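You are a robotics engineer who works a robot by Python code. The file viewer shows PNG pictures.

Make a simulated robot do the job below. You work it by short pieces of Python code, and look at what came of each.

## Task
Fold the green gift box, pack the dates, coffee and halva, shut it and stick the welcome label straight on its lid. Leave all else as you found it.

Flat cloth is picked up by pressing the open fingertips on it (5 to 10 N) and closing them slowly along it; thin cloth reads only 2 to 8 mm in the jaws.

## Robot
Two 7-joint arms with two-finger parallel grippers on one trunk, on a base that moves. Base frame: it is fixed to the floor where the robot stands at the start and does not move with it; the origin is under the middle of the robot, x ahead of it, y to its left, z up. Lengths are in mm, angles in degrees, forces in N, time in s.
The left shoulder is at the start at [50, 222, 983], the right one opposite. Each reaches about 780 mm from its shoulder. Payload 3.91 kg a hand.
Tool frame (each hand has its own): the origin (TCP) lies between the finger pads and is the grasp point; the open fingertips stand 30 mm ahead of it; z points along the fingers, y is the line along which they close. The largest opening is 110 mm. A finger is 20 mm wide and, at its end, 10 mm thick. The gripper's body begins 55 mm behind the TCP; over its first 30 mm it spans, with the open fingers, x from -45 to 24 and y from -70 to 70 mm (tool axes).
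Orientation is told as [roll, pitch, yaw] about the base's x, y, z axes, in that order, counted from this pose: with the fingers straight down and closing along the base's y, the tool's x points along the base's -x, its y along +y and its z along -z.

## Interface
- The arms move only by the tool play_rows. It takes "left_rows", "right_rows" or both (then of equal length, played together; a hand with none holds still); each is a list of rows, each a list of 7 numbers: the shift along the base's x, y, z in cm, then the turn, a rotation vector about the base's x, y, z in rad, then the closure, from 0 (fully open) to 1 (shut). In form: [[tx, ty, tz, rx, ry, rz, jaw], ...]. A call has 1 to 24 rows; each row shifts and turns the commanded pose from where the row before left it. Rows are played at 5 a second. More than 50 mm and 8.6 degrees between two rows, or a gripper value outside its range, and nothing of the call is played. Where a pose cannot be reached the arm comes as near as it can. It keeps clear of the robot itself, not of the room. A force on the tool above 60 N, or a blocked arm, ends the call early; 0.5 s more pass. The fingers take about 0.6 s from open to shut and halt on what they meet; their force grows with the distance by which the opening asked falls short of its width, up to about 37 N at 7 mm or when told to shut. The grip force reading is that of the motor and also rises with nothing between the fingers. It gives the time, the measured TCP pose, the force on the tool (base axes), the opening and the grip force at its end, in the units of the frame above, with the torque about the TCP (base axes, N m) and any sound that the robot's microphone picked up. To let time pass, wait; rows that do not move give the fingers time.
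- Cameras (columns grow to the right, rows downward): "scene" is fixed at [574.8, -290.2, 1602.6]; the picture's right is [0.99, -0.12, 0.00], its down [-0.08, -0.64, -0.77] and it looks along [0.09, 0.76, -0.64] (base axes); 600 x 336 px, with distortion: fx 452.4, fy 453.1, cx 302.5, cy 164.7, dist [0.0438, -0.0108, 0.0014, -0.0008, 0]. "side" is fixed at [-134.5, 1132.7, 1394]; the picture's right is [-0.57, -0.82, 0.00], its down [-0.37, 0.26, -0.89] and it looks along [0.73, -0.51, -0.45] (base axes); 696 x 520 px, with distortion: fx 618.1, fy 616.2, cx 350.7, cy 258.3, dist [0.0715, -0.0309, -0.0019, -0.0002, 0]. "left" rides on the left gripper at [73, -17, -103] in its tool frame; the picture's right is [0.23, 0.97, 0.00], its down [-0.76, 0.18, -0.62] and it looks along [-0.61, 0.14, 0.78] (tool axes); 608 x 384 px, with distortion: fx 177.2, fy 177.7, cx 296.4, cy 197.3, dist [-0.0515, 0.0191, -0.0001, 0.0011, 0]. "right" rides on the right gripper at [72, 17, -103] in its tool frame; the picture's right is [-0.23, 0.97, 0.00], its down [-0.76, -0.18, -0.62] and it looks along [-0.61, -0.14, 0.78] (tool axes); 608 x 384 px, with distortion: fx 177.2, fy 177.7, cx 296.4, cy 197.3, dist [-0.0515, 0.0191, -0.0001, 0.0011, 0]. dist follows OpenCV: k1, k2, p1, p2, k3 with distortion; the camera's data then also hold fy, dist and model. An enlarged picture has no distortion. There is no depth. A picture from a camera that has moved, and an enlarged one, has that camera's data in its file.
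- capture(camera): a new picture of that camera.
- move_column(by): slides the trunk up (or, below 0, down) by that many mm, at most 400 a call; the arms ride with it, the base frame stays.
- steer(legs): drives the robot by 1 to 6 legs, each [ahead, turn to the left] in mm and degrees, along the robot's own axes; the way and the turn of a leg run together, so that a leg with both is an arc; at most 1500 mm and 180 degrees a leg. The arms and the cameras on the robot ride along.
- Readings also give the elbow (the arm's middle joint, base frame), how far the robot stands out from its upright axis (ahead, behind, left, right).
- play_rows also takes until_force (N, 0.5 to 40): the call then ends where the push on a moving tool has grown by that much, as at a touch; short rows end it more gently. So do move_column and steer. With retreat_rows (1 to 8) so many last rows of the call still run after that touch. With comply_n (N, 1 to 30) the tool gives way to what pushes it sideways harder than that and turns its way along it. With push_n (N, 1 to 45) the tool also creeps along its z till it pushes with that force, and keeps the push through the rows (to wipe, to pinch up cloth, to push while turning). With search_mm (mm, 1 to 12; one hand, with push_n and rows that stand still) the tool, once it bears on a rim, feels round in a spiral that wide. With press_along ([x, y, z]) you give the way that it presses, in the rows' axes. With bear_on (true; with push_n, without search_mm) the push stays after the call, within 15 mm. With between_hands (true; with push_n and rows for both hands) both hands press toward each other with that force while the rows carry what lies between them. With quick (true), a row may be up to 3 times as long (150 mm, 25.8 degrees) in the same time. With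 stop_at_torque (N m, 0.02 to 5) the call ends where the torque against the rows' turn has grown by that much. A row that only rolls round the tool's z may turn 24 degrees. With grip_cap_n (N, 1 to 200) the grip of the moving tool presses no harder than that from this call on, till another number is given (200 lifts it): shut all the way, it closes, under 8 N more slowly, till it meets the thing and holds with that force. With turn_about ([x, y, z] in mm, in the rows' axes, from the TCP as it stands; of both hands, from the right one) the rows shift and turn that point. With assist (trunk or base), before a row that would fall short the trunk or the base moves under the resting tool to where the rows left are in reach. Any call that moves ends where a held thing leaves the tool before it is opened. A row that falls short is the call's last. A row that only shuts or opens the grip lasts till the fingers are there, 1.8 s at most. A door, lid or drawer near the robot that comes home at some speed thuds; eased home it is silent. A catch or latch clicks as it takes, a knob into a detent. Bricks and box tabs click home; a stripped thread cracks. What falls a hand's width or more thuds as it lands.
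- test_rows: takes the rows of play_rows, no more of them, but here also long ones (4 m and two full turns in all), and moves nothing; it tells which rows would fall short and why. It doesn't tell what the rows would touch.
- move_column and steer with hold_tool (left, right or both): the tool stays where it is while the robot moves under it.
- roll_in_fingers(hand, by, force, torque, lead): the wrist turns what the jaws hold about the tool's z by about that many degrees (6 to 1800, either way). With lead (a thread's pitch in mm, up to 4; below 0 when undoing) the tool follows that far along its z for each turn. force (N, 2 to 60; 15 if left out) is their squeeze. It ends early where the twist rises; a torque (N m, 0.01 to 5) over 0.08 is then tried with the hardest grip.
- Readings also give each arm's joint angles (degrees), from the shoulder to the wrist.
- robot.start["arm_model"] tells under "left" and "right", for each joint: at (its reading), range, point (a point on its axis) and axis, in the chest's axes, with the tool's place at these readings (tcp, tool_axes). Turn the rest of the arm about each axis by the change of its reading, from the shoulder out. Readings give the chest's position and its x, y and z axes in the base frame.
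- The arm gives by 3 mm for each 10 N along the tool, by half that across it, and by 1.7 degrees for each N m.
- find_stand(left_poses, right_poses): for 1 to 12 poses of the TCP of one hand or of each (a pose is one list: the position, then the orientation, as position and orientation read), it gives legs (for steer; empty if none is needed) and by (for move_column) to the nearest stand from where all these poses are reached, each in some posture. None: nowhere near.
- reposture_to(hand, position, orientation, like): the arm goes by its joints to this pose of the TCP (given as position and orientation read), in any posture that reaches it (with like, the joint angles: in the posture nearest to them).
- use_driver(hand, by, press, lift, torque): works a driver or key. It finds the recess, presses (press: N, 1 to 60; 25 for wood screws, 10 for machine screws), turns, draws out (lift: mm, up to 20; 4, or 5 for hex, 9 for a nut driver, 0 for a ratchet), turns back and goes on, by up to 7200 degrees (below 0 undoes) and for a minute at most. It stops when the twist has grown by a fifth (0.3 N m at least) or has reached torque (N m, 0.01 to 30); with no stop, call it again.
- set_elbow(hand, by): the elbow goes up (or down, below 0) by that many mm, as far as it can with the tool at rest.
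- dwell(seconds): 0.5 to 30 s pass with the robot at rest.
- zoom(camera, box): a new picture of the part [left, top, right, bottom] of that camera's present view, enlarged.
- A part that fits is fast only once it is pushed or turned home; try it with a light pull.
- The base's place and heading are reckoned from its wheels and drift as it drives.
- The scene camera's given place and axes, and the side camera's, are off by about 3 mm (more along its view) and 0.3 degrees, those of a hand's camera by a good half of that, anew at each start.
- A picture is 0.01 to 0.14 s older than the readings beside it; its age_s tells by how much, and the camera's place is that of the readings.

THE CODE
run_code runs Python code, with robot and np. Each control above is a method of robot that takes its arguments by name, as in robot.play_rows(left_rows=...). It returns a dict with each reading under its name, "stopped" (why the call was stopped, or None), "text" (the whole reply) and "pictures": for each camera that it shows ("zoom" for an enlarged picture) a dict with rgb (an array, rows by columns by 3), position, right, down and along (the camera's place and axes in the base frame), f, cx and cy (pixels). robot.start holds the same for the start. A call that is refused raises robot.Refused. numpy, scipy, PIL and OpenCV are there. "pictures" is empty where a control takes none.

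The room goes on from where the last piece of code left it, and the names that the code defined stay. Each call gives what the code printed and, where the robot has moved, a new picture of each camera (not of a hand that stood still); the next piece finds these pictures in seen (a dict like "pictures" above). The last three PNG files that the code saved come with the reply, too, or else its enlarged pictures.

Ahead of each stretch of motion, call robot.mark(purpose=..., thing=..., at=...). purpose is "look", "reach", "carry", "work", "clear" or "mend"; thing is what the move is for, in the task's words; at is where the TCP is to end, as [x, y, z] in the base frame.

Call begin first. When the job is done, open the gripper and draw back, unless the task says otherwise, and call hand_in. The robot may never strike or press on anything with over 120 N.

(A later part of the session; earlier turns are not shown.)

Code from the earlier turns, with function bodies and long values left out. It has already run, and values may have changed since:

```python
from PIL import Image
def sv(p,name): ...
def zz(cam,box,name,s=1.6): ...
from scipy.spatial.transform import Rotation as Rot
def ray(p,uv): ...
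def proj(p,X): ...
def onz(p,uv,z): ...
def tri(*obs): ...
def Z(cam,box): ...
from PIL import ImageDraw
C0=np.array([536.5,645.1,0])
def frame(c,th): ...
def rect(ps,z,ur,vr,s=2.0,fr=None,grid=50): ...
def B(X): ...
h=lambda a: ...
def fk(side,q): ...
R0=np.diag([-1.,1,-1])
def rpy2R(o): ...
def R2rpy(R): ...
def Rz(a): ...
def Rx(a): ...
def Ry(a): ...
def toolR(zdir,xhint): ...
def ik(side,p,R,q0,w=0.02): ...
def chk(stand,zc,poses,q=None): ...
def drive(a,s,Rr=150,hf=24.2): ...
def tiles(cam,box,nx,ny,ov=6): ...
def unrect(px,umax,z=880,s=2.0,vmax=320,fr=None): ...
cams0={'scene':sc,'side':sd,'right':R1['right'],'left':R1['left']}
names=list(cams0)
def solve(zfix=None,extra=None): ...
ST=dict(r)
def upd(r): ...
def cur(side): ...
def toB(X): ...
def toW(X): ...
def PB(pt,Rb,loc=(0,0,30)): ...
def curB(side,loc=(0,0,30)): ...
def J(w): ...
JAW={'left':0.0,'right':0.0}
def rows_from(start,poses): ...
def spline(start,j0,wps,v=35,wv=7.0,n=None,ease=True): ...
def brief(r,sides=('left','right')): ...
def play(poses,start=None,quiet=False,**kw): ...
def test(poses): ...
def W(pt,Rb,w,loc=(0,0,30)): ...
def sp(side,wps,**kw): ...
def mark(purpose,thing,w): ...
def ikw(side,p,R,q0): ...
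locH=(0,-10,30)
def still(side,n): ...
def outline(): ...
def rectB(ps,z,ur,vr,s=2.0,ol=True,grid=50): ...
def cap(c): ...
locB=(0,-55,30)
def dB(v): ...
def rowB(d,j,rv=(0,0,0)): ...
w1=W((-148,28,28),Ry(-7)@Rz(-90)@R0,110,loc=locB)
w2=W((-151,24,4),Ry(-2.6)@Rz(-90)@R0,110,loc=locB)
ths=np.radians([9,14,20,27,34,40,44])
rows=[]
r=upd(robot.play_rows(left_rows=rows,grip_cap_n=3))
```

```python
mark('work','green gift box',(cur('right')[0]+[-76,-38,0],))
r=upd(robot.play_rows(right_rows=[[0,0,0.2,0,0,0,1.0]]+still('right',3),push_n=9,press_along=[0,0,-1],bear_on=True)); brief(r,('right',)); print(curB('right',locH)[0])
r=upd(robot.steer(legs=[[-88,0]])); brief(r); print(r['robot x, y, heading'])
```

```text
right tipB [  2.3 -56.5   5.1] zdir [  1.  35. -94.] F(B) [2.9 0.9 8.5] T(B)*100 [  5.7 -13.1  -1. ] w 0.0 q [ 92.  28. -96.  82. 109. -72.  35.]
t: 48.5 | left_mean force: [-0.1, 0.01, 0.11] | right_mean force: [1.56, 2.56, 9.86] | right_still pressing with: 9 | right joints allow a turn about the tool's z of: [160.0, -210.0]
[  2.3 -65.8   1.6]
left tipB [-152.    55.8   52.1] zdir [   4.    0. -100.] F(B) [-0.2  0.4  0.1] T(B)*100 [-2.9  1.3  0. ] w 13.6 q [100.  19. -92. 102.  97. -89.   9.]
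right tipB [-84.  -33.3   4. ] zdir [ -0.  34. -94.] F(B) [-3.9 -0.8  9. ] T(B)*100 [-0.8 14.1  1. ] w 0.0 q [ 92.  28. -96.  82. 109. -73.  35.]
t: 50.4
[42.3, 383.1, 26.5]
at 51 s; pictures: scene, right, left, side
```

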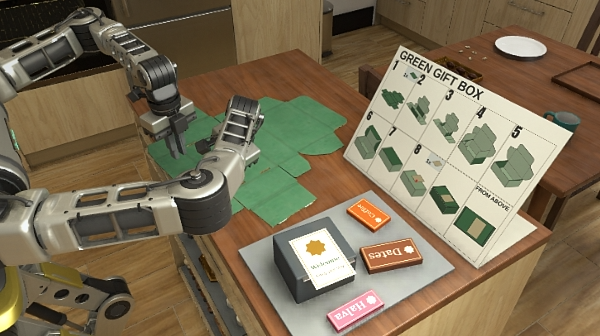

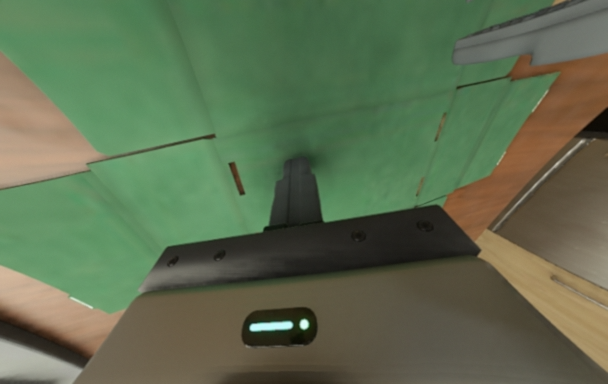

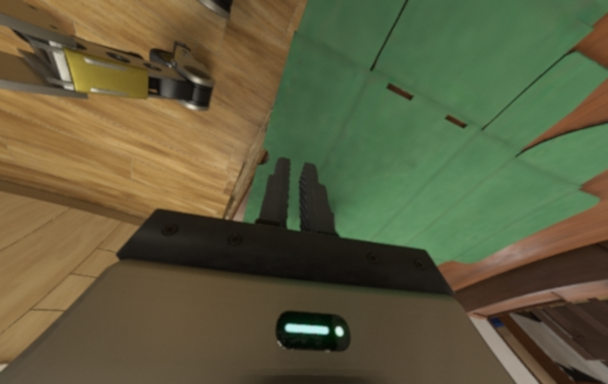

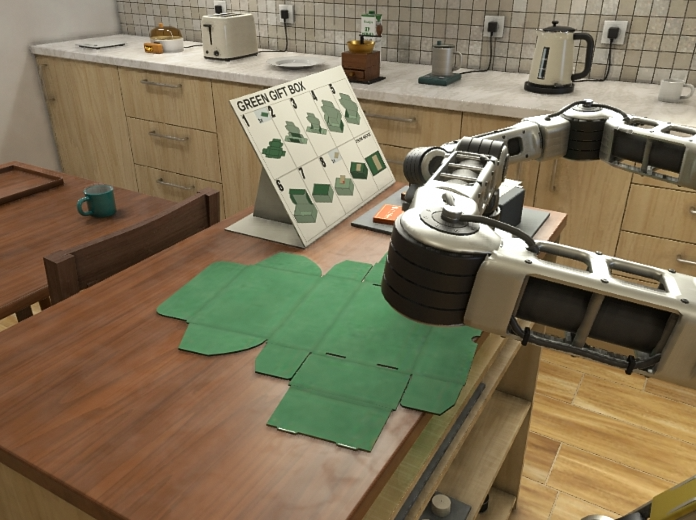

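```python
XS,_,_=solve(zfix=883.5)
CAL={}
for k,n in enumerate(names):
    dp=XS[28+6*k:31+6*k]; Rc=Rot.from_rotvec(np.radians(XS[31+6*k:34+6*k])).as_matrix()
    if k<2:
        dr=XS[25:28]; o=Rz(dr[2])@(cams0[n]['position']+dp-C0)+C0+[dr[0],dr[1],0]; CAL[n]=(o,Rz(dr[2])@Rc)
def fixcam(n,p):
    if n not in CAL: return p
    q=dict(p); o,Rc=CAL[n]; q['position']=o
    for a in('right','down','along'): q[a]=Rc@p[a]
    return q
_Z=lambda cam,box: robot.zoom(camera=cam,box=box)['pictures']['zoom']
def Z(cam,box): return fixcam(cam,_Z(cam,[int(a) for a in box]))
def cap(c): return fixcam(c,robot.capture(camera=c)['pictures'][c])
BC=toW([-45,12,0]); BTH=40.5
td=tiles('side',[140,240,490,460],3,3); tl=tiles('left',[240,0,608,235],4,3)
rectB([cap('side')]+td,3,(-190,370),(-300,300)).save('a.png')
rectB([cap('left')]+tl,3,(-190,370),(-300,300)).save('b.png')
```

```text
z 883.5 c [541.3 637. ] th 41.88 drift [ 5.3 -6.7 -0.3] cost 8.7
[[0.42, 1.06, -0.51, 0.23, 0.1, -0.17], [0.06, -1.66, 2.18, -0.03, 0.06, -0.13], [1.47, 0.14, -0.32, -0.16, -0.15, -0.11], [-1.59, 0.01, 0.12, 0.08, 0.03, 0.01]]
[[  37.9  -37.8   37.7  -37.9   65.5  -65.7  -65.7 -133.9  255.1   65.5 -126.8 -126.7]
 [ 106.8  106.8 -106.8 -106.8  264.1  264.2 -264.6    0.4 -165.5 -264.1  177.4 -177.6]]
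at 51 s; pictures: a.png, b.png
```

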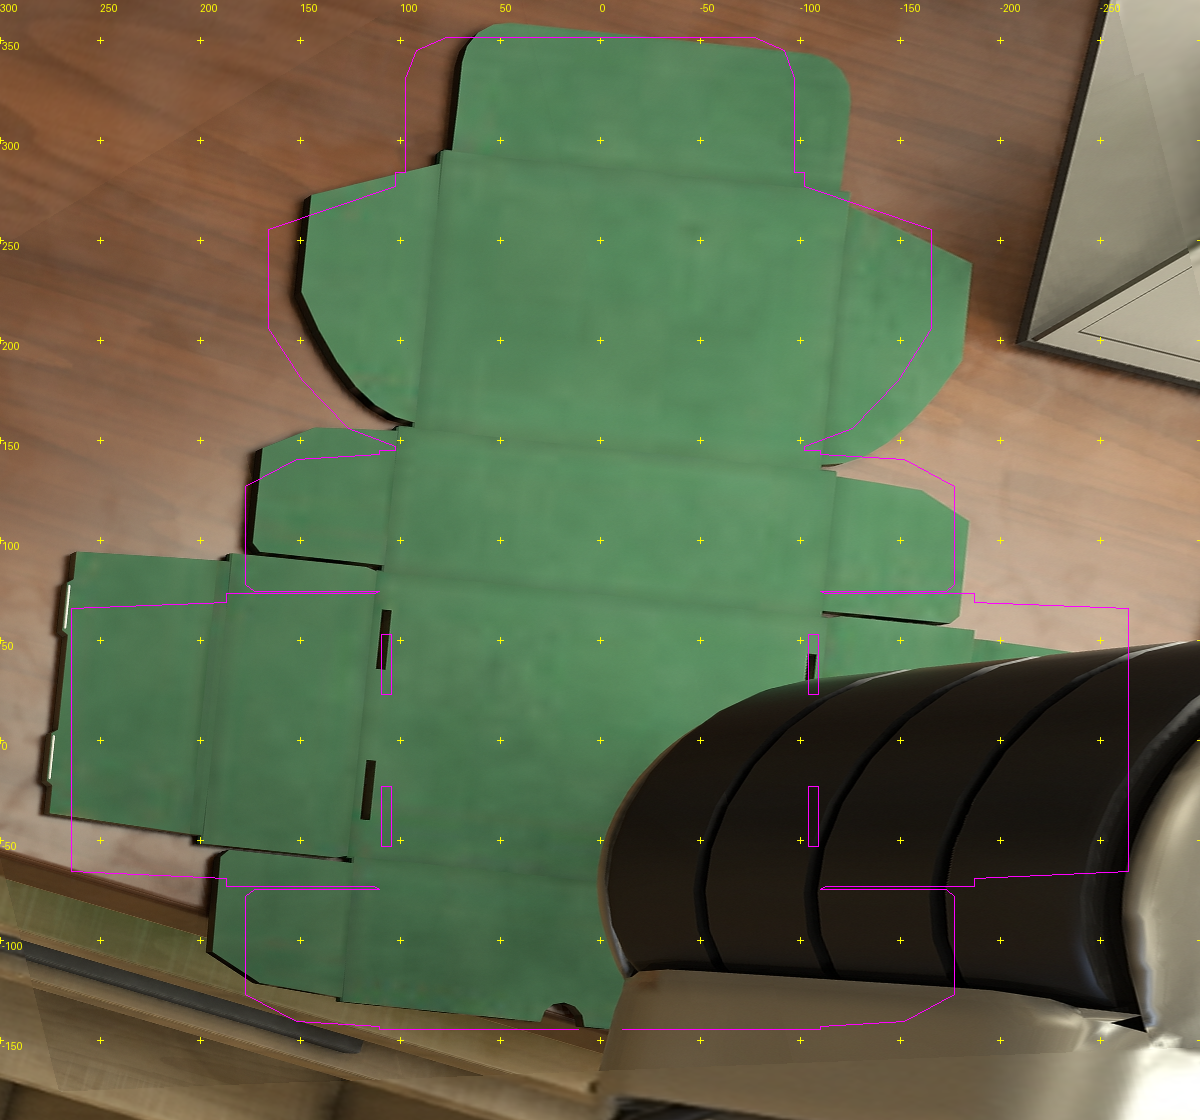

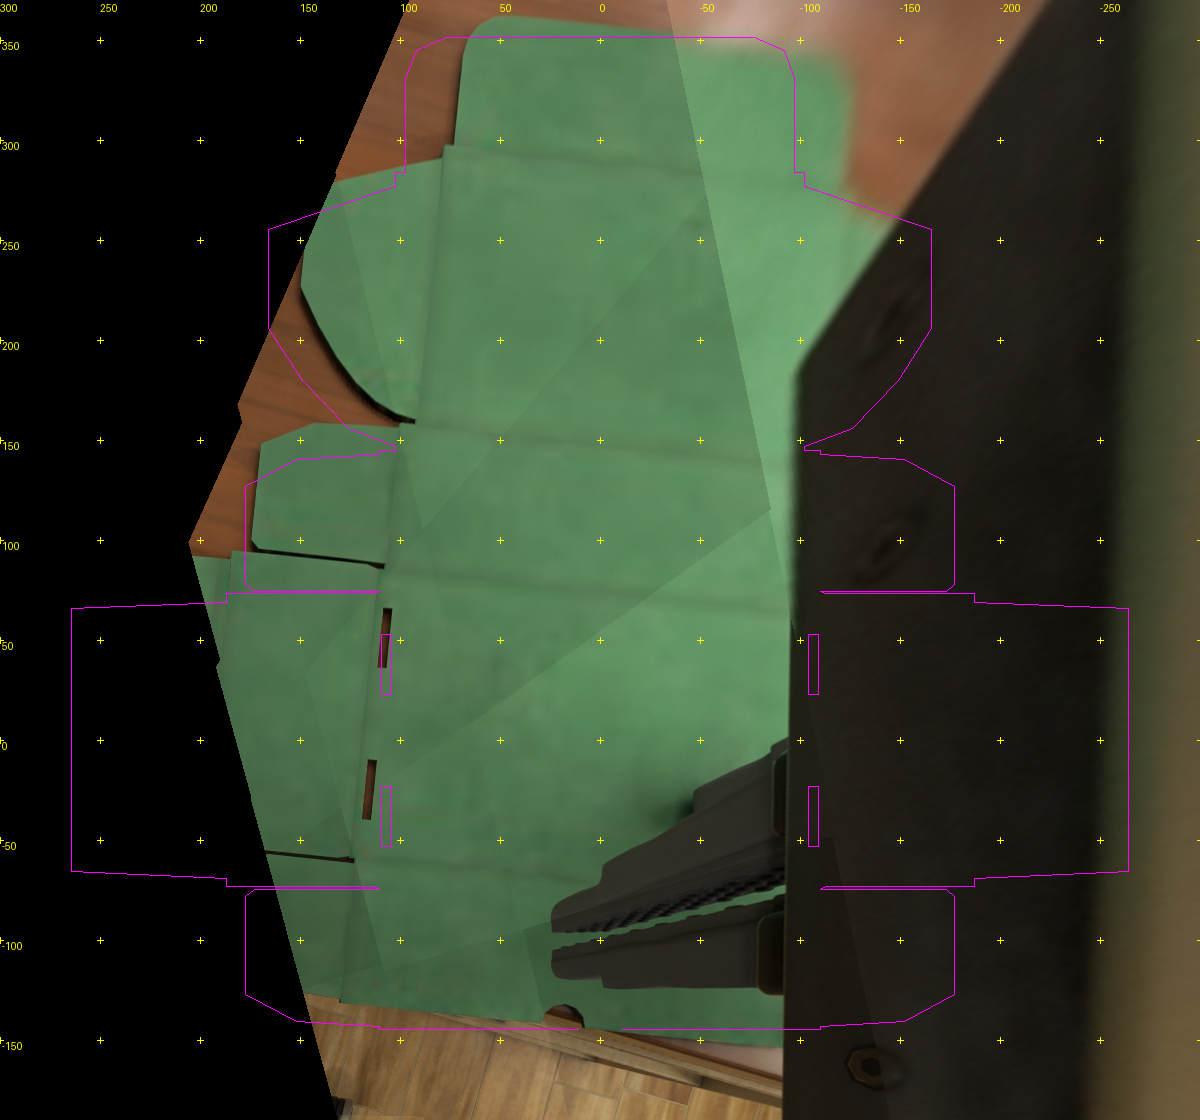

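```python
def fitpose(pairs,umax,vmax,s=2.0):
    "pairs: (model u,v),(px) from a rectB picture -> sets BC,BTH"
    global BC,BTH
    M=np.array([m for m,_ in pairs],float); O=np.array([toW([umax-p[1]/s,vmax-p[0]/s,0])[:2] for _,p in pairs])
    Mc=M-M.mean(0);Oc=O-O.mean(0); th=np.arctan2((Mc[:,0]*Oc[:,1]-Mc[:,1]*Oc[:,0]).sum(),(Mc*Oc).sum())
    BTH=float(np.degrees(th)); R=Rz(BTH)[:2,:2]; BC=np.r_[O.mean(0)-R@M.mean(0),BC[2]]
    print('BC',BC,'BTH',round(BTH,2),'res',np.linalg.norm(M@R.T+BC[:2]-O,axis=1))
fitpose([((37.8,106.8),(384,640)),((-37.8,106.8),(368,790)),((255.2,165.6),(311,195)),((255.2,-165.6),(972,263)),((65.7,264.3),(76,552)),((-65.7,264.3),(50,813))],370,300)
NH=Rz(23.7)@[1,0,0]; LH=Rz(23.7)@[0,1,0]; EDGE=np.array([541.3,637,0])+Rz(41.88)@[-196.6,0,0]
def nl(X): return np.array([(X-EDGE)@NH,(X-EDGE)@LH])
print('centre n,l',nl(BC),'orig',nl(np.array([541.3,637,0])))
brief(r)
wr1=W((-25,-40,22),Rx(12)@R0,40); wr2=W((-10,-5,14),R0,110)
wl1=W((-70,150,90),Rx(-15)@Rz(-90)@R0,60); wl2=W((60,260,110),Rx(-40)@Rz(-135)@R0,110)
pr_=sp('right',[wr1,wr2],n=10); pl_=sp('left',[wl1,wl2],n=10)
test({'left':pl_,'right':pr_})
```

```text
BC [497.4 621.2 880.5] BTH 34.6 res [0.2 0.3 0.4 0.7 0.3 0.3]
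centre n,l [140.2  64.5] orig [186.8  61.3]
left tipB [-112.7   24.1   52.1] zdir [   4.    1. -100.] F(B) [-0.2  0.4  0.1] T(B)*100 [-3.   0.9  0. ] w 13.6 q [100.  19. -92. 102.  97. -89.   9.]
right tipB [-33.9 -55.7   4. ] zdir [ -4.  34. -94.] F(B) [-3.8 -1.3  9. ] T(B)*100 [-2.6 13.9  1. ] w 0.0 q [ 92.  28. -96.  82. 109. -73.  35.]
t: 50.4
every row is in reach
at 51 s; pictures: scene, left, side
```

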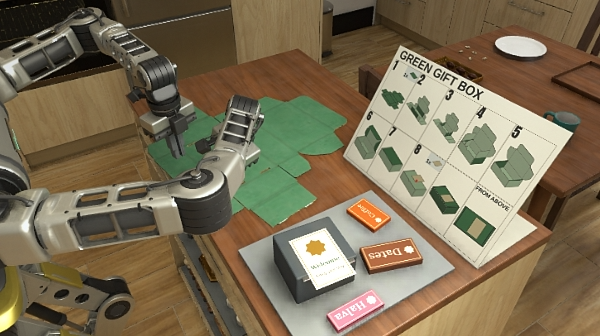

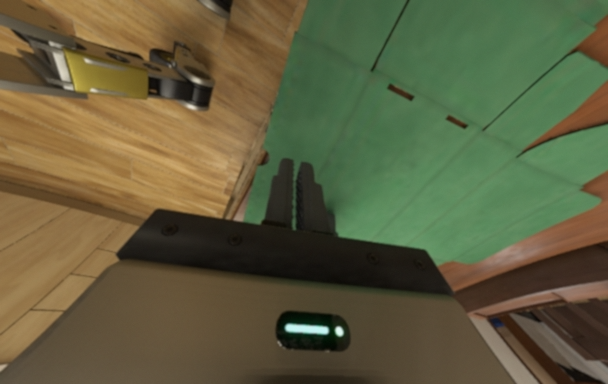

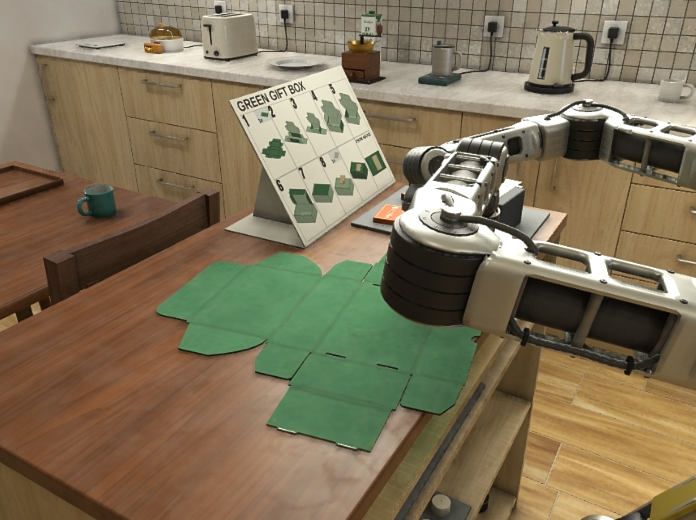

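```python
mark('reach','green gift box',wr2)
r=play({'left':pl_,'right':pr_},grip_cap_n=200)
r=upd(robot.play_rows(right_rows=[rowB((0,0,-3),0),rowB((0,0,-3),0)]+still('right',4),push_n=9,press_along=[0,0,-1])); brief(r,('right',))
tB,RB_=curB('right')
TC=EDGE+NH*108+LH*80; TC[2]=BC[2]; TTH=42.0
p1=TC+Rz(TTH)@(tB-RB_@np.array([0,0,30.])); R1_=Rz(TTH)@RB_
mark('work','green gift box',(p1,))
r=play({'right':sp('right',[(p1,R1_,0)],n=9)},push_n=9,press_along=[0,0,-1])
BC=TC.copy(); BTH=TTH
td=tiles('side',[140,240,520,480],3,3)
rectB([cap('side')]+td,3,(-190,370),(-300,300)).save('a.png')
```

```text
Traceback (most recent call last):
  File "code29", line 3, in <module>
    r=play({'left':pl_,'right':pr_},grip_cap_n=200)
  File "code14", line 87, in play
    r=upd(robot.play_rows(**{s+'_rows':v[i:i+m] for s,v in rows.items()},**kw))
          ~~~~~~~~~~~~~~~^^^^^^^^^^^^^^^^^^^^^^^^^^^^^^^^^^^^^^^^^^^^^^^^^^^^^
Refused: row 5 steps farther than a row can; nothing moved
at 51 s; pictures: scene, side
```

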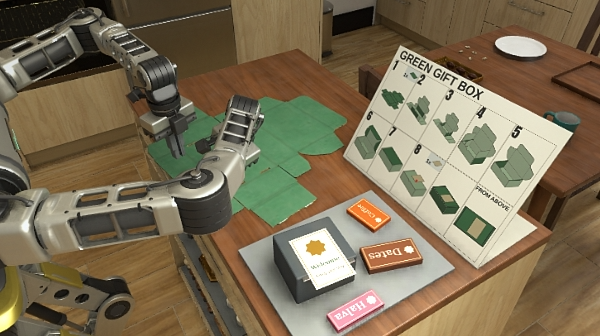

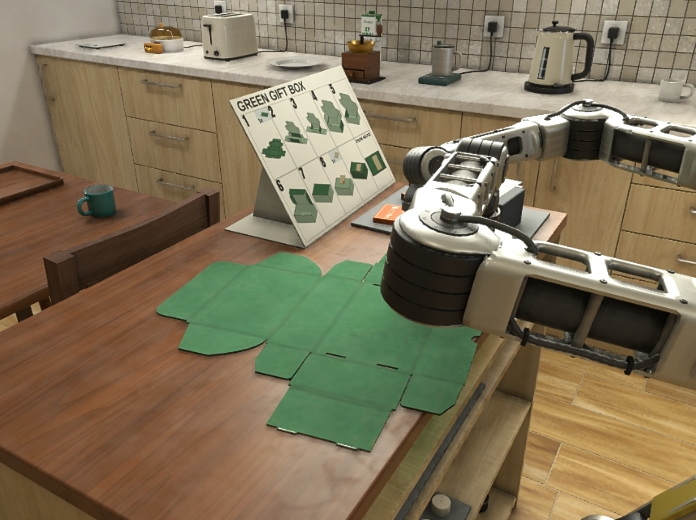

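```python
def both(wl,wr,**kw):
    n=max(len(sp('left',wl,**kw)),len(sp('right',wr,**kw)))
    return {'left':sp('left',wl,n=n),'right':sp('right',wr,n=n)}
mark('reach','green gift box',wr2)
r=play(both([wl1,wl2],[wr1,wr2]),grip_cap_n=200)
r=upd(robot.play_rows(right_rows=[rowB((0,0,-3),0),rowB((0,0,-3),0)]+still('right',4),push_n=9,press_along=[0,0,-1])); brief(r,('right',))
tB,RB_=curB('right')
TC=EDGE+NH*108+LH*80; TC[2]=BC[2]; TTH=42.0
p1=TC+Rz(TTH)@(tB-RB_@np.array([0,0,30.])); R1_=Rz(TTH)@RB_
mark('work','green gift box',(p1,))
r=play({'right':sp('right',[(p1,R1_,0)],n=9)},push_n=9,press_along=[0,0,-1])
BC=TC.copy(); BTH=TTH
td=tiles('side',[140,240,520,480],3,3)
rectB([cap('side')]+td,3,(-190,370),(-300,300)).save('a.png')
```

```text
left tipB [ 58.6 259.5 110.9] zdir [ -0. -64. -76.] F(B) [ 0.2  0.2 -0.5] T(B)*100 [-2.5 -1.9 -6. ] w 110.2 q [  85.   55.  -72.   68.  120.  -87. -112.]
right tipB [-9.2 -5.6 14. ] zdir [   0.    0. -100.] F(B) [-0.9  0.   0. ] T(B)*100 [-2.5  1.7 -1. ] w 110.0 q [  98.    6. -102.   68.  102.  -82.   52.]
t: 54.0 | left joints allow a turn about the tool's z of: [60.0, -290.0] | right joints allow a turn about the tool's z of: [120.0, -220.0]
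right tipB [-9.9 -6.2  3.2] zdir [   0.   -0. -100.] F(B) [-1.5 -0.6  8.6] T(B)*100 [-3.6  0.1 -2. ] w 110.0 q [  97.    6. -103.   68.  101.  -82.   52.]
t: 55.4 | left_mean force: [-0.02, 0.04, -0.34] | right_mean force: [-0.38, -0.99, 9.34] | right joints allow a turn about the tool's z of: [120.0, -220.0]
right tipB [-36.6  12.5   3.5] zdir [   1.   -0. -100.] F(B) [ 3.4 -1.1  7.7] T(B)*100 [-0.9 -3.  -8. ] w 109.9 q [  97.    7. -102.   76.   99.  -81.   52.]
t: 57.6 | right joints allow a turn about the tool's z of: [120.0, -220.0]
at 58 s; pictures: scene, right, left, side, a.png
```

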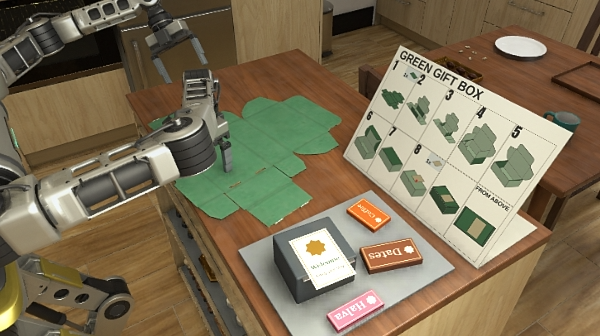

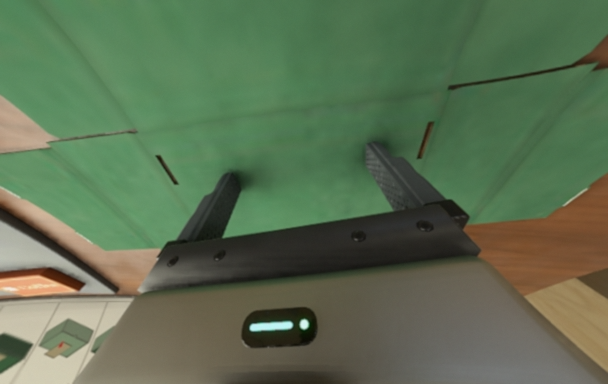

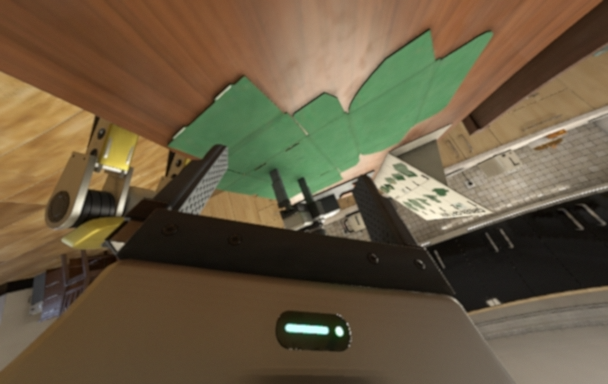

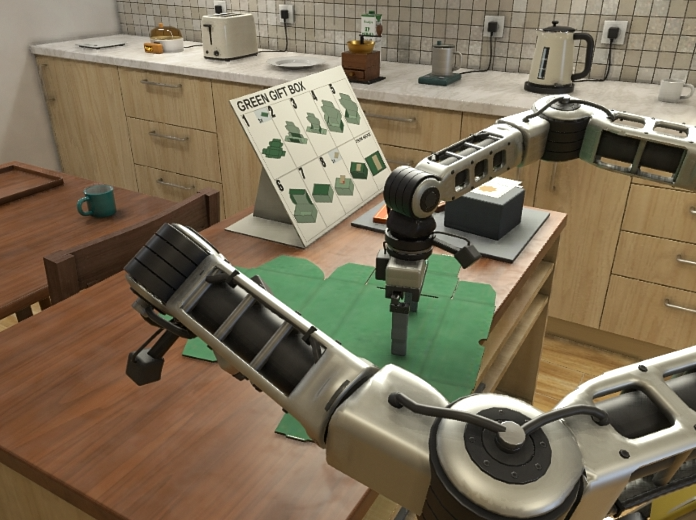

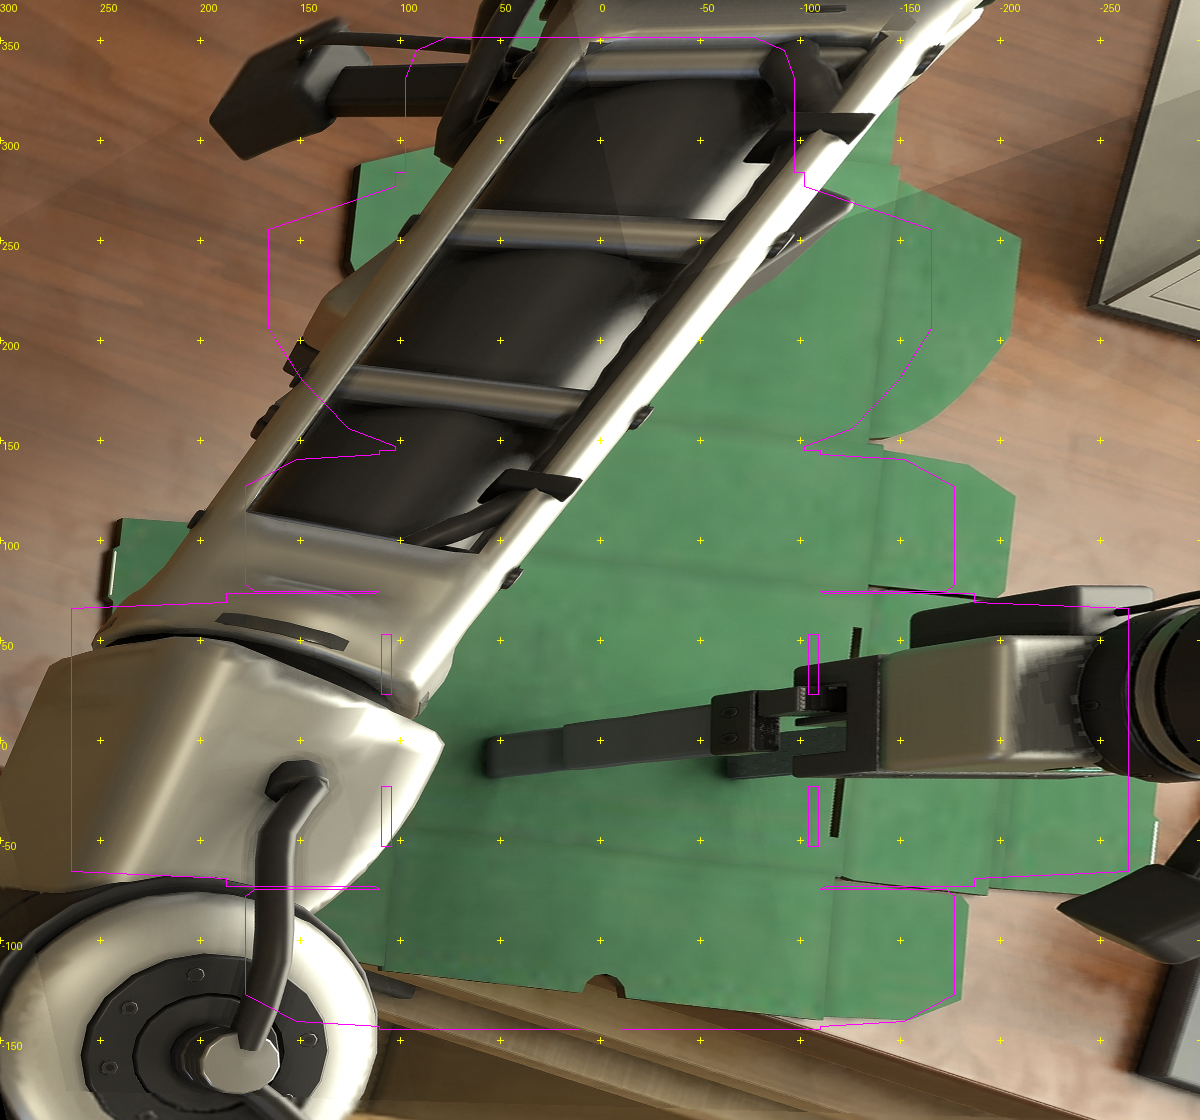

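```python
fitpose([((52.8,-106.8),(857,628)),((-52.8,-106.8),(834,837)),((255.2,165.6),(361,163)),((255.2,-165.6),(1021,239)),((65.7,264.3),(123,518)),((-133.9,0),(604,975))],370,300)
print(nl(BC),[round(nl(toW([-144.7,v,0]))[0],1) for v in (0,50,97,110)],nl(toW([-138,97,0])))
def qchk(side,ws,q0=None):
    q=np.array(q0 if q0 is not None else ST[side+'_joint angles'],float)
    for w in ws:
        q,e=ikw(side,w[0],w[1],q); A=np.array(ST['chest axes']).T
        print(np.round(q),round(e,1),'elbowB',toB(A@fk(side,q)[2][3]+ST['chest position']).round())
def lidpose(pol,r,vt,w,roll,yaw,tilt):
    a=np.radians(pol); Rb=Ry(-roll)@Rz(yaw)@Rx(tilt)@Rz(180)@R0
    return W((71.7+r*np.cos(a),vt,1.5+r*np.sin(a)),Rb,w,loc=(0,-w/2,30))
RI=Rz(15)@Rx(-78)@Rz(180)@R0; locK=(0,-65,30)
wpre=W((197-22,185,3),RI,110,loc=locK); wins=W((197,97,3),RI,110,loc=locK)
sweep=[lidpose(25,125,97,100,22,12,-90),lidpose(55,122,97,75,52,5,-92),lidpose(85,118,97,55,85,-3,-92),lidpose(118,115,97,50,112,-6,-92)]
qchk('left',[wpre,wins]+sweep)
RS=Ry(-25)@R0; locS=(10,0,30)
wss=W((-138,97,3),RS,0,loc=locS); RHF=Ry(-50)@R0; whf=W((-38,-5,3),RHF,110,loc=locS)
qchk('right',[wss,whf])
print(toB(np.array(ST['chest position'])))
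```

```text
BC [484.6 620.6 880.5] BTH 35.52 res [0.4 0.2 0.7 0.5 0.1 0.5]
[128.3  69.1] [np.float64(-13.4), np.float64(-23.6), np.float64(-33.2), np.float64(-35.9)] [-26.7 135.7]
[  58.   32.  -31.   43.  119.  -72. -172.] 0.1 elbowB [-166.  386.  108.]
[  62.   19.  -26.   35.  108.  -69. -172.] 0.1 elbowB [-143.  320.  115.]
[  44.   13.    3.   66.   90.  -74. -172.] 46.1 elbowB [-190.  307.   37.]
[  37.   22.   -6.   90.   90.  -68. -172.] 103.4 elbowB [-214.  355.   25.]
[ 77.  51. -89.  75.  -2.  58. -96.] 0.0 elbowB [-183.  459.  188.]
[  69.   61.  -84.   95.   -9.   45. -121.] 0.0 elbowB [-223.  498.  177.]
[  98.   -2. -101.  110.   69.  -83.  106.] 0.0 elbowB [-188. -182.  271.]
[  98.   16. -113.  118.   35.  -78.  109.] 0.0 elbowB [-206. -272.  262.]
[-497.4   63.4  232. ]
at 58 s; pictures: none, as the robot has not moved
```

```python
def lidpose(pol,r,vt,w,roll,yaw,tilt):
    a=np.radians(pol); Rb=Ry(-roll)@Rz(yaw)@Rx(tilt)@R0
    return W((71.7+r*np.cos(a),vt,1.5+r*np.sin(a)),Rb,w,loc=(0,w/2,30))
RI=Rz(18)@Rx(-77)@R0; locK=(0,65,30)
wpre=W((195-28,188,4),RI,110,loc=locK); wins=W((195,102,4),RI,110,loc=locK)
sweep=[lidpose(25,123,100,100,22,12,-90),lidpose(55,120,100,75,52,-3,-92),lidpose(85,118,100,55,82,-18,-92),lidpose(118,115,100,50,105,-22,-92)]
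qchk('left',[wpre,wins]+sweep)
for w in sweep: print('cam',toB(w[0]+w[1]@[80,-17,-103]).round(),'wrist',toB(w[0]+w[1]@[0,0,-190]).round())
wl0=W((130,230,50),Rz(14)@Rx(-65)@Rz(-35)@R0,110,loc=locK)
wr0=W((-60,30,30),Ry(-10)@R0,50); wr1=W((-138,97,12),RS,0,loc=locS)
P=both([wl0,wpre],[wr0,wr1]); print(len(P['left'])); test(P)
```

```text
[ 65.  44. -64.  53. 149. -57.   3.] 0.0 elbowB [-176.  434.  145.]
[ 67.  29. -60.  43. 139. -54.   6.] 0.0 elbowB [-145.  366.  138.]
[ 57.  27. -39.  44. 141. -67. -24.] 0.0 elbowB [-162.  363.   97.]
[ 59.  29. -36.  49. 133. -81. -45.] 0.0 elbowB [-159.  371.  108.]
[ 55.  39. -36.  75. 120. -76. -56.] 0.0 elbowB [-183.  418.  107.]
[ 39.  49. -31. 103. 111. -61. -65.] 0.0 elbowB [-239.  469.   87.]
cam [ 60. 213.  76.] wrist [122. 315.  83.]
cam [ 56. 239.  73.] wrist [124. 321. 127.]
cam [ 38. 253.  90.] wrist [ 72. 310. 189.]
cam [-12. 255.  70.] wrist [-20. 305. 178.]
25
Traceback (most recent call last):
  File "code32", line 12, in <module>
    P=both([wl0,wpre],[wr0,wr1]); print(len(P['left'])); test(P)
                                                         ~~~~^^^
  File "code14", line 96, in test
    print(robot.test_rows(**{s+'_rows':v for s,v in rows.items()})['text'])
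          ~~~~~~~~~~~~~~~^^^^^^^^^^^^^^^^^^^^^^^^^^^^^^^^^^^^^^^^^
Refused: the rows must be a list of 1 to 24 entries
at 58 s; pictures: none, as the robot has not moved
```

```python
def test(poses):
    N=max(len(v) for v in poses.values()); idx=np.unique(np.linspace(0,N-1,min(N,24)).round().astype(int))
    rows={s:rows_from(cur(s),[ps[min(i,len(ps)-1)] for i in idx]) for s,ps in poses.items()}
    t=robot.test_rows(**{s+'_rows':v for s,v in rows.items()})['text']; print('TEST:',t); return t.startswith('every row')
P=both([wl0,wpre],[wr0,wr1],wv=7.6)
if test(P):
    mark('reach','green gift box lid',wpre)
    r=play(P); print(curB('left',locK)[0],curB('right',locS)[0])
```

```text
TEST: every row is in reach
left tipB [171.4 175.3  69.4] zdir [ 30. -93. -22.] F(B) [ 0.1  0.2 -0.5] T(B)*100 [2.6 1.9 1. ] w 110.2 q [ 63.  44. -58.  55. 143. -57.   6.]
right tipB [-130.3   98.7   10.4] zdir [ 41.   0. -91.] F(B) [ 0.8 -0.6  0.1] T(B)*100 [-0.6 -0.8 -4. ] w 0.0 q [ 106.   -3. -105.  110.   76.  -76.  107.]
t: 63.2 | left joints allow a turn about the tool's z of: [190.0, -170.0] | right joints allow a turn about the tool's z of: [90.0, -280.0]
[166.8 188.9   6. ] [-139.5   98.7    6.2]
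at 63 s; pictures: scene, right, left, side
```

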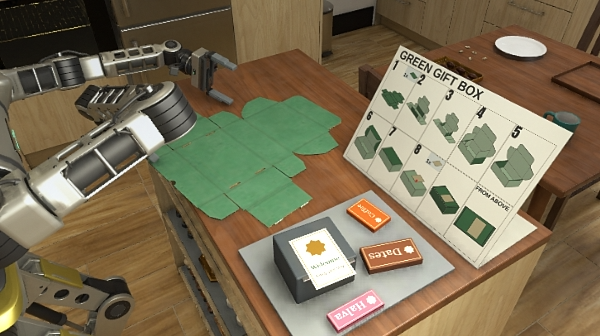

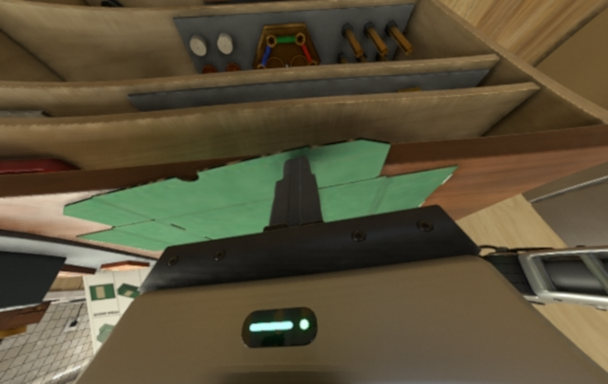

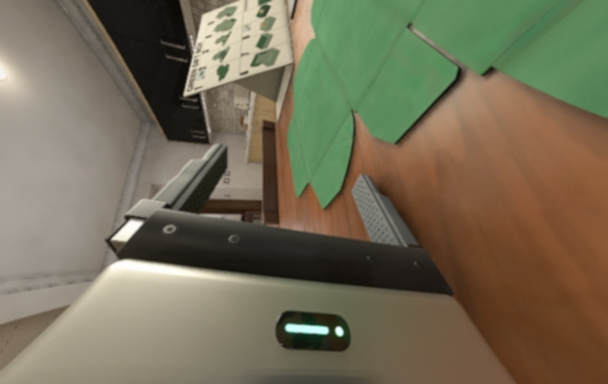

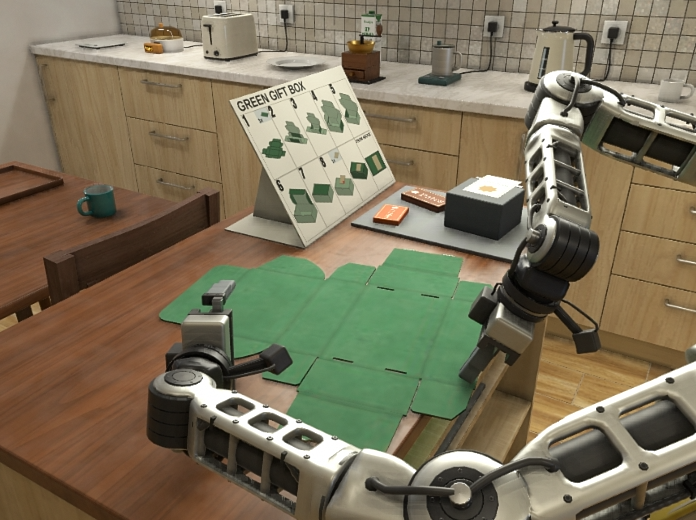

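```python
mark('work','green gift box',(cur('right')[0]+[0,0,-12],))
r=upd(robot.play_rows(right_rows=[rowB((2,0,-2),1),rowB((0.5,0,-3),1),rowB((0,0,-3),1),rowB((0,0,-2.5),1),rowB((0,0,-1.5),1)])); brief(r,('right',)); print(curB('right',locS)[0])
```

```text
right tipB [-128.7   97.5    2.4] zdir [ 41.   0. -91.] F(B) [-2.6 -1.9  6.4] T(B)*100 [-7.4  1.6 -3. ] w 0.0 q [ 105.   -3. -106.  109.   75.  -75.  107.]
t: 64.5 | right joints allow a turn about the tool's z of: [90.0, -280.0]
[-137.8   97.5   -1.8]
at 65 s; pictures: scene, right, side
```

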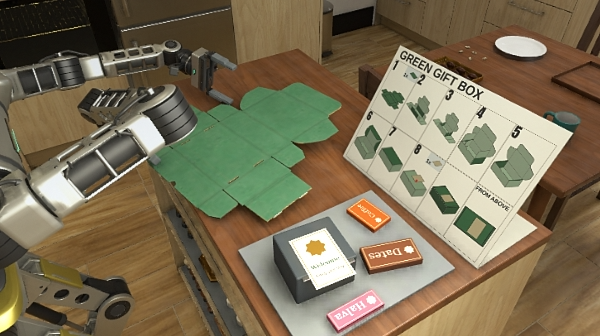

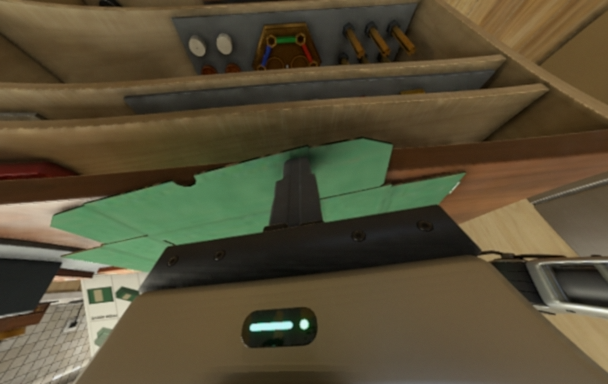

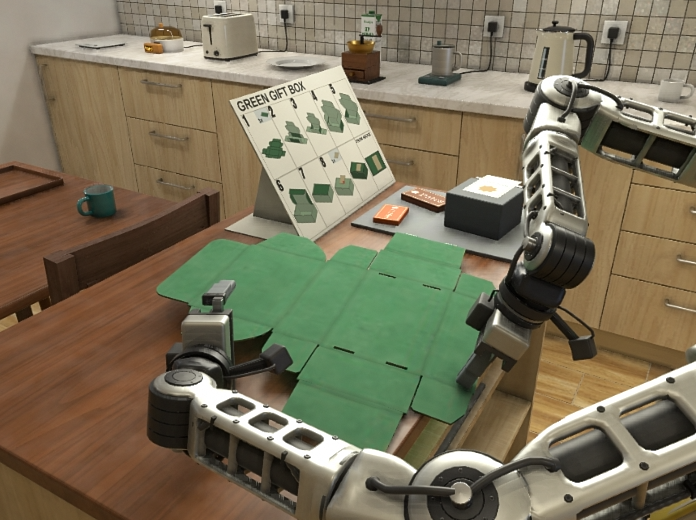

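```python
# articulated model of the blank (mid-plane z=1.5), box frame
def Hg(p,a,deg):
    R=Rot.from_rotvec(np.array(a,float)*np.radians(deg)).as_matrix(); T=np.eye(4); T[:3,:3]=R; p=np.array(p,float); T[:3,3]=p-R@p; return T
def model(A):
    g=lambda k:A.get(k,0.); out={}; I=A.get('T',np.eye(4))
    def add(n,T,pts): out[n]=(T@np.array([[u,v,1.5,1] for u,v in pts]).T).T[:,:3]
    add('base',I,[(-71.7,-112.8),(71.7,-112.8),(71.7,112.8),(-71.7,112.8)])
    for nm,su in(('f',-1),('b',1)):
        T=I@Hg((su*71.7,0,1.5),(0,-su,0),g(nm)); add(nm,T,[(su*71.7,-110.3),(su*144.7,-110.3),(su*144.7,110.3),(su*71.7,110.3)])
        for sn,sv_ in(('L',1),('R',-1)):
            Te=T@Hg((0,sv_*110.3,1.5),(sv_,0,0),g(nm+sn)); add(nm+sn,Te,[(su*u,sv_*v) for u,v in [(74.5,110.3),(74.5,173),(78,177.3),(127,177.3),(140.5,152),(143,110.3)]])
        if nm=='b':
            Tl=T@Hg((144.7,0,1.5),(0,-1,0),g('lid')); add('lid',Tl,[(144.7,-102.3),(284,-102.3),(284,102.3),(144.7,102.3)])
            add('tuck',Tl@Hg((284,0,1.5),(0,-1,0),g('tuck')),[(284,97.3),(331,97.3),(345,92),(351.5,77),(351.5,-77),(345,-92),(331,-97.3),(284,-97.3)])
            for sn,sv_ in(('L',1),('R',-1)):
                add('d'+sn,Tl@Hg((0,sv_*102.3,1.5),(sv_,0,0),g('d'+sn)),[(u,sv_*v) for u,v in [(147,102.3),(149,113),(156,126),(166,138),(180,149),(206,165.6),(255.2,165.6),(277,102.3)]])
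    for sn,sv_ in(('L',1),('R',-1)):
        T=I@Hg((0,sv_*112.8,1.5),(sv_,0,0),g('s'+sn)); add('s'+sn,T,[(-73.2,sv_*112.8),(-73.2,sv_*187),(73.2,sv_*187),(73.2,sv_*112.8)])
        T=T@Hg((0,sv_*187,1.5),(sv_,0,0),g('i'+sn)/2)@Hg((0,sv_*193.5,1.5),(sv_,0,0),g('i'+sn)/2)
        add('i'+sn,T,[(-69,sv_*193.5),(-65.7,sv_*264.3),(65.7,sv_*264.3),(69,sv_*193.5)])
    return out
def over(p,A,name,s=1.5,only=None,pts=None):
    im=Image.fromarray(p['rgb'].astype(np.uint8)); im=im.resize((int(im.width*s),int(im.height*s)),Image.LANCZOS); d=ImageDraw.Draw(im)
    for n,P_ in model(A).items():
        if only and n not in only: continue
        Q=np.vstack([np.linspace(P_[i],P_[(i+1)%len(P_)],8) for i in range(len(P_))])
        uv=(proj(p,np.array([toW(x) for x in Q]))+0.5)*s-0.5
        for a,b in zip(uv[:-1],uv[1:]):
            if abs(a).max()<4000 and abs(b).max()<4000: d.line([tuple(a),tuple(b)],fill=(255,0,255))
    for x in (pts if pts is not None else []):
        a=(proj(p,toW(x))[0]+0.5)*s-0.5; d.ellipse([a[0]-3,a[1]-3,a[0]+3,a[1]+3],outline=(255,255,0))
    if name: im.save(name)
    return im
pv=toB(EDGE+LH*100+[0,0,880.5]); ax=Rz(BTH).T@LH
A={'T':Hg(pv,-ax,6.5)}
over(Z('left',[220,60,440,260]),A,'a.png',2); over(Z('scene',[150,60,370,200]),A,'b.png',2); over(Z('side',[140,220,520,460]),A,'c.png',1.5)
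print(model(A)['dL'])
```

```text
[[145.3 102.7  29.9]
 [147.3 113.4  29.9]
 [154.2 126.4  30.4]
 [164.2 138.4  31.2]
 [178.1 149.4  32.5]
 [204.  166.   35. ]
 [252.9 166.1  40.4]
 [274.5 102.8  44.3]]
at 65 s; pictures: a.png, b.png, c.png
```

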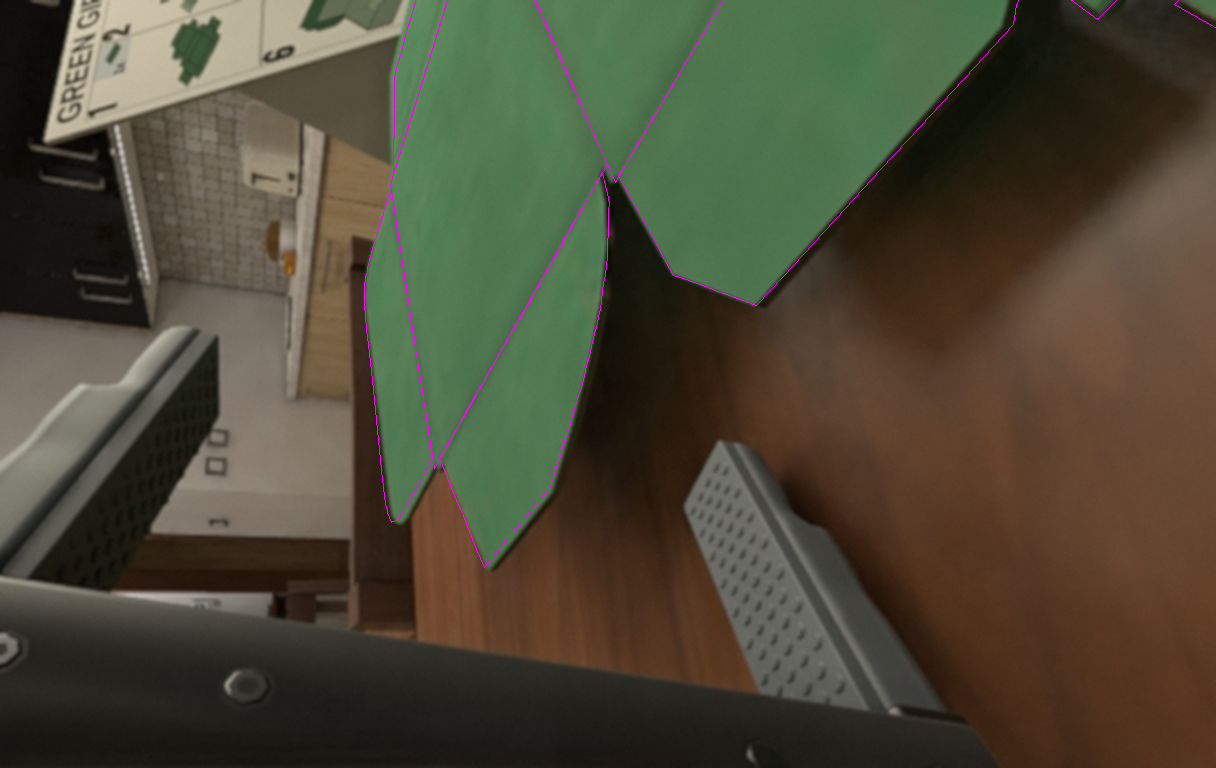

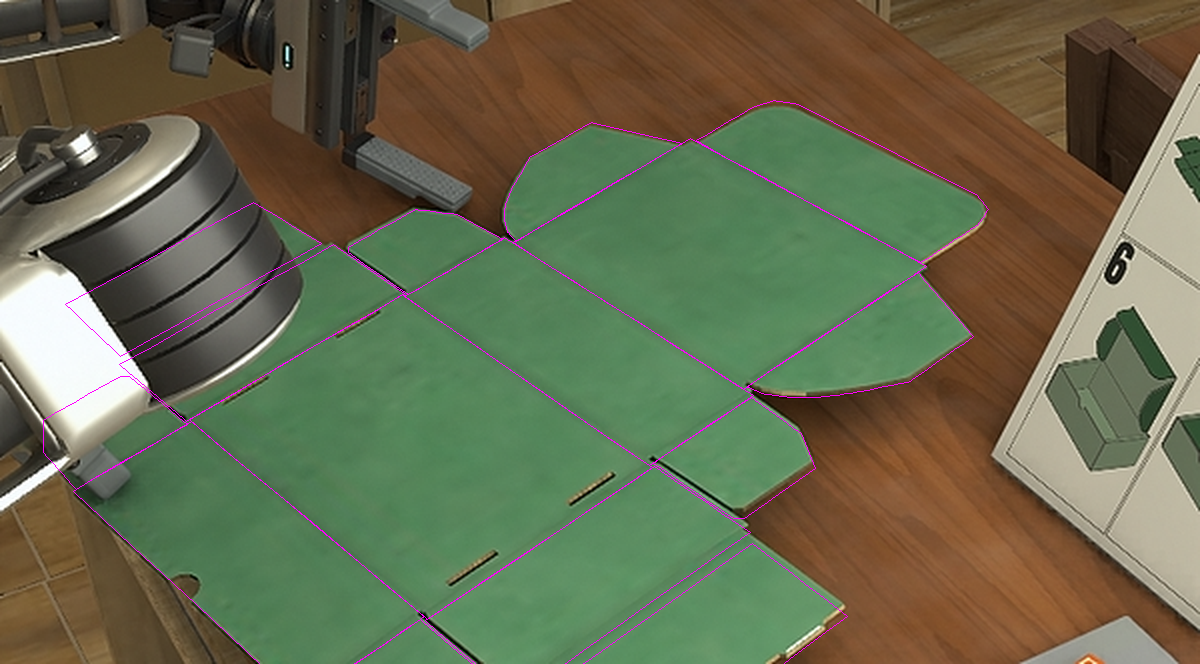

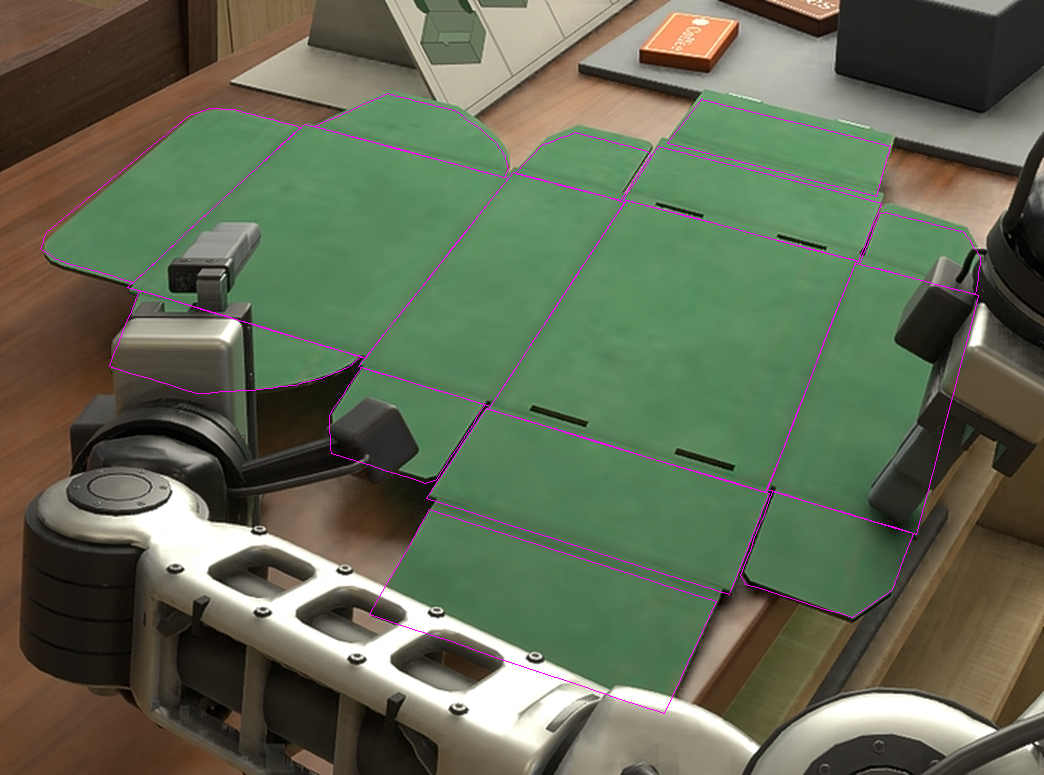

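```python
wins=W((197,100,3.5),RI,110,loc=locK)
mark('reach','green gift box lid',wins)
r=play({'left':sp('left',[wins],v=20)}); print(curB('left',locK)[0])
w1=W((-136,95,18),Ry(-27)@R0,0,loc=locS); w2=W((-90,40,40),Ry(-40)@R0,60,loc=locS); w3=W((-40,-8,26),RHF,110,loc=locS)
P={'right':sp('right',[w1,w2,w3],v=22)}
if test(P):
    mark('reach','green gift box',w3); r=play(P); brief(r,('left',)); print(curB('right',locS)[0])
```

```text
left tipB [200.3  84.4  66. ] zdir [ 30. -93. -23.] F(B) [-0.2 -1.1  0.4] T(B)*100 [-1.6  1.2  1. ] w 110.2 q [ 68.  29. -60.  43. 138. -54.   8.]
t: 66.2 | left joints allow a turn about the tool's z of: [180.0, -170.0]
[195.5  98.5   2.8]
TEST: every row is in reach
right tipB [-33.5  -7.9  30.6] zdir [ 76.   1. -64.] F(B) [ 0.1 -0.8  0.3] T(B)*100 [-2. -1.  1.] w 110.0 q [ 109.   13. -119.  120.   42.  -72.  115.]
t: 68.3 | right joints allow a turn about the tool's z of: [140.0, -320.0]
left tipB [200.5  84.8  65.8] zdir [ 30. -93. -23.] F(B) [-0.3 -0.9 -1.2] T(B)*100 [-4.5 -2.9  0. ] w 110.2 q [ 68.  29. -60.  43. 138. -54.   8.]
t: 68.3 | right joints allow a turn about the tool's z of: [140.0, -320.0]
[-39.9  -8.   22.9]
at 68 s; pictures: scene, right, left, side
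```

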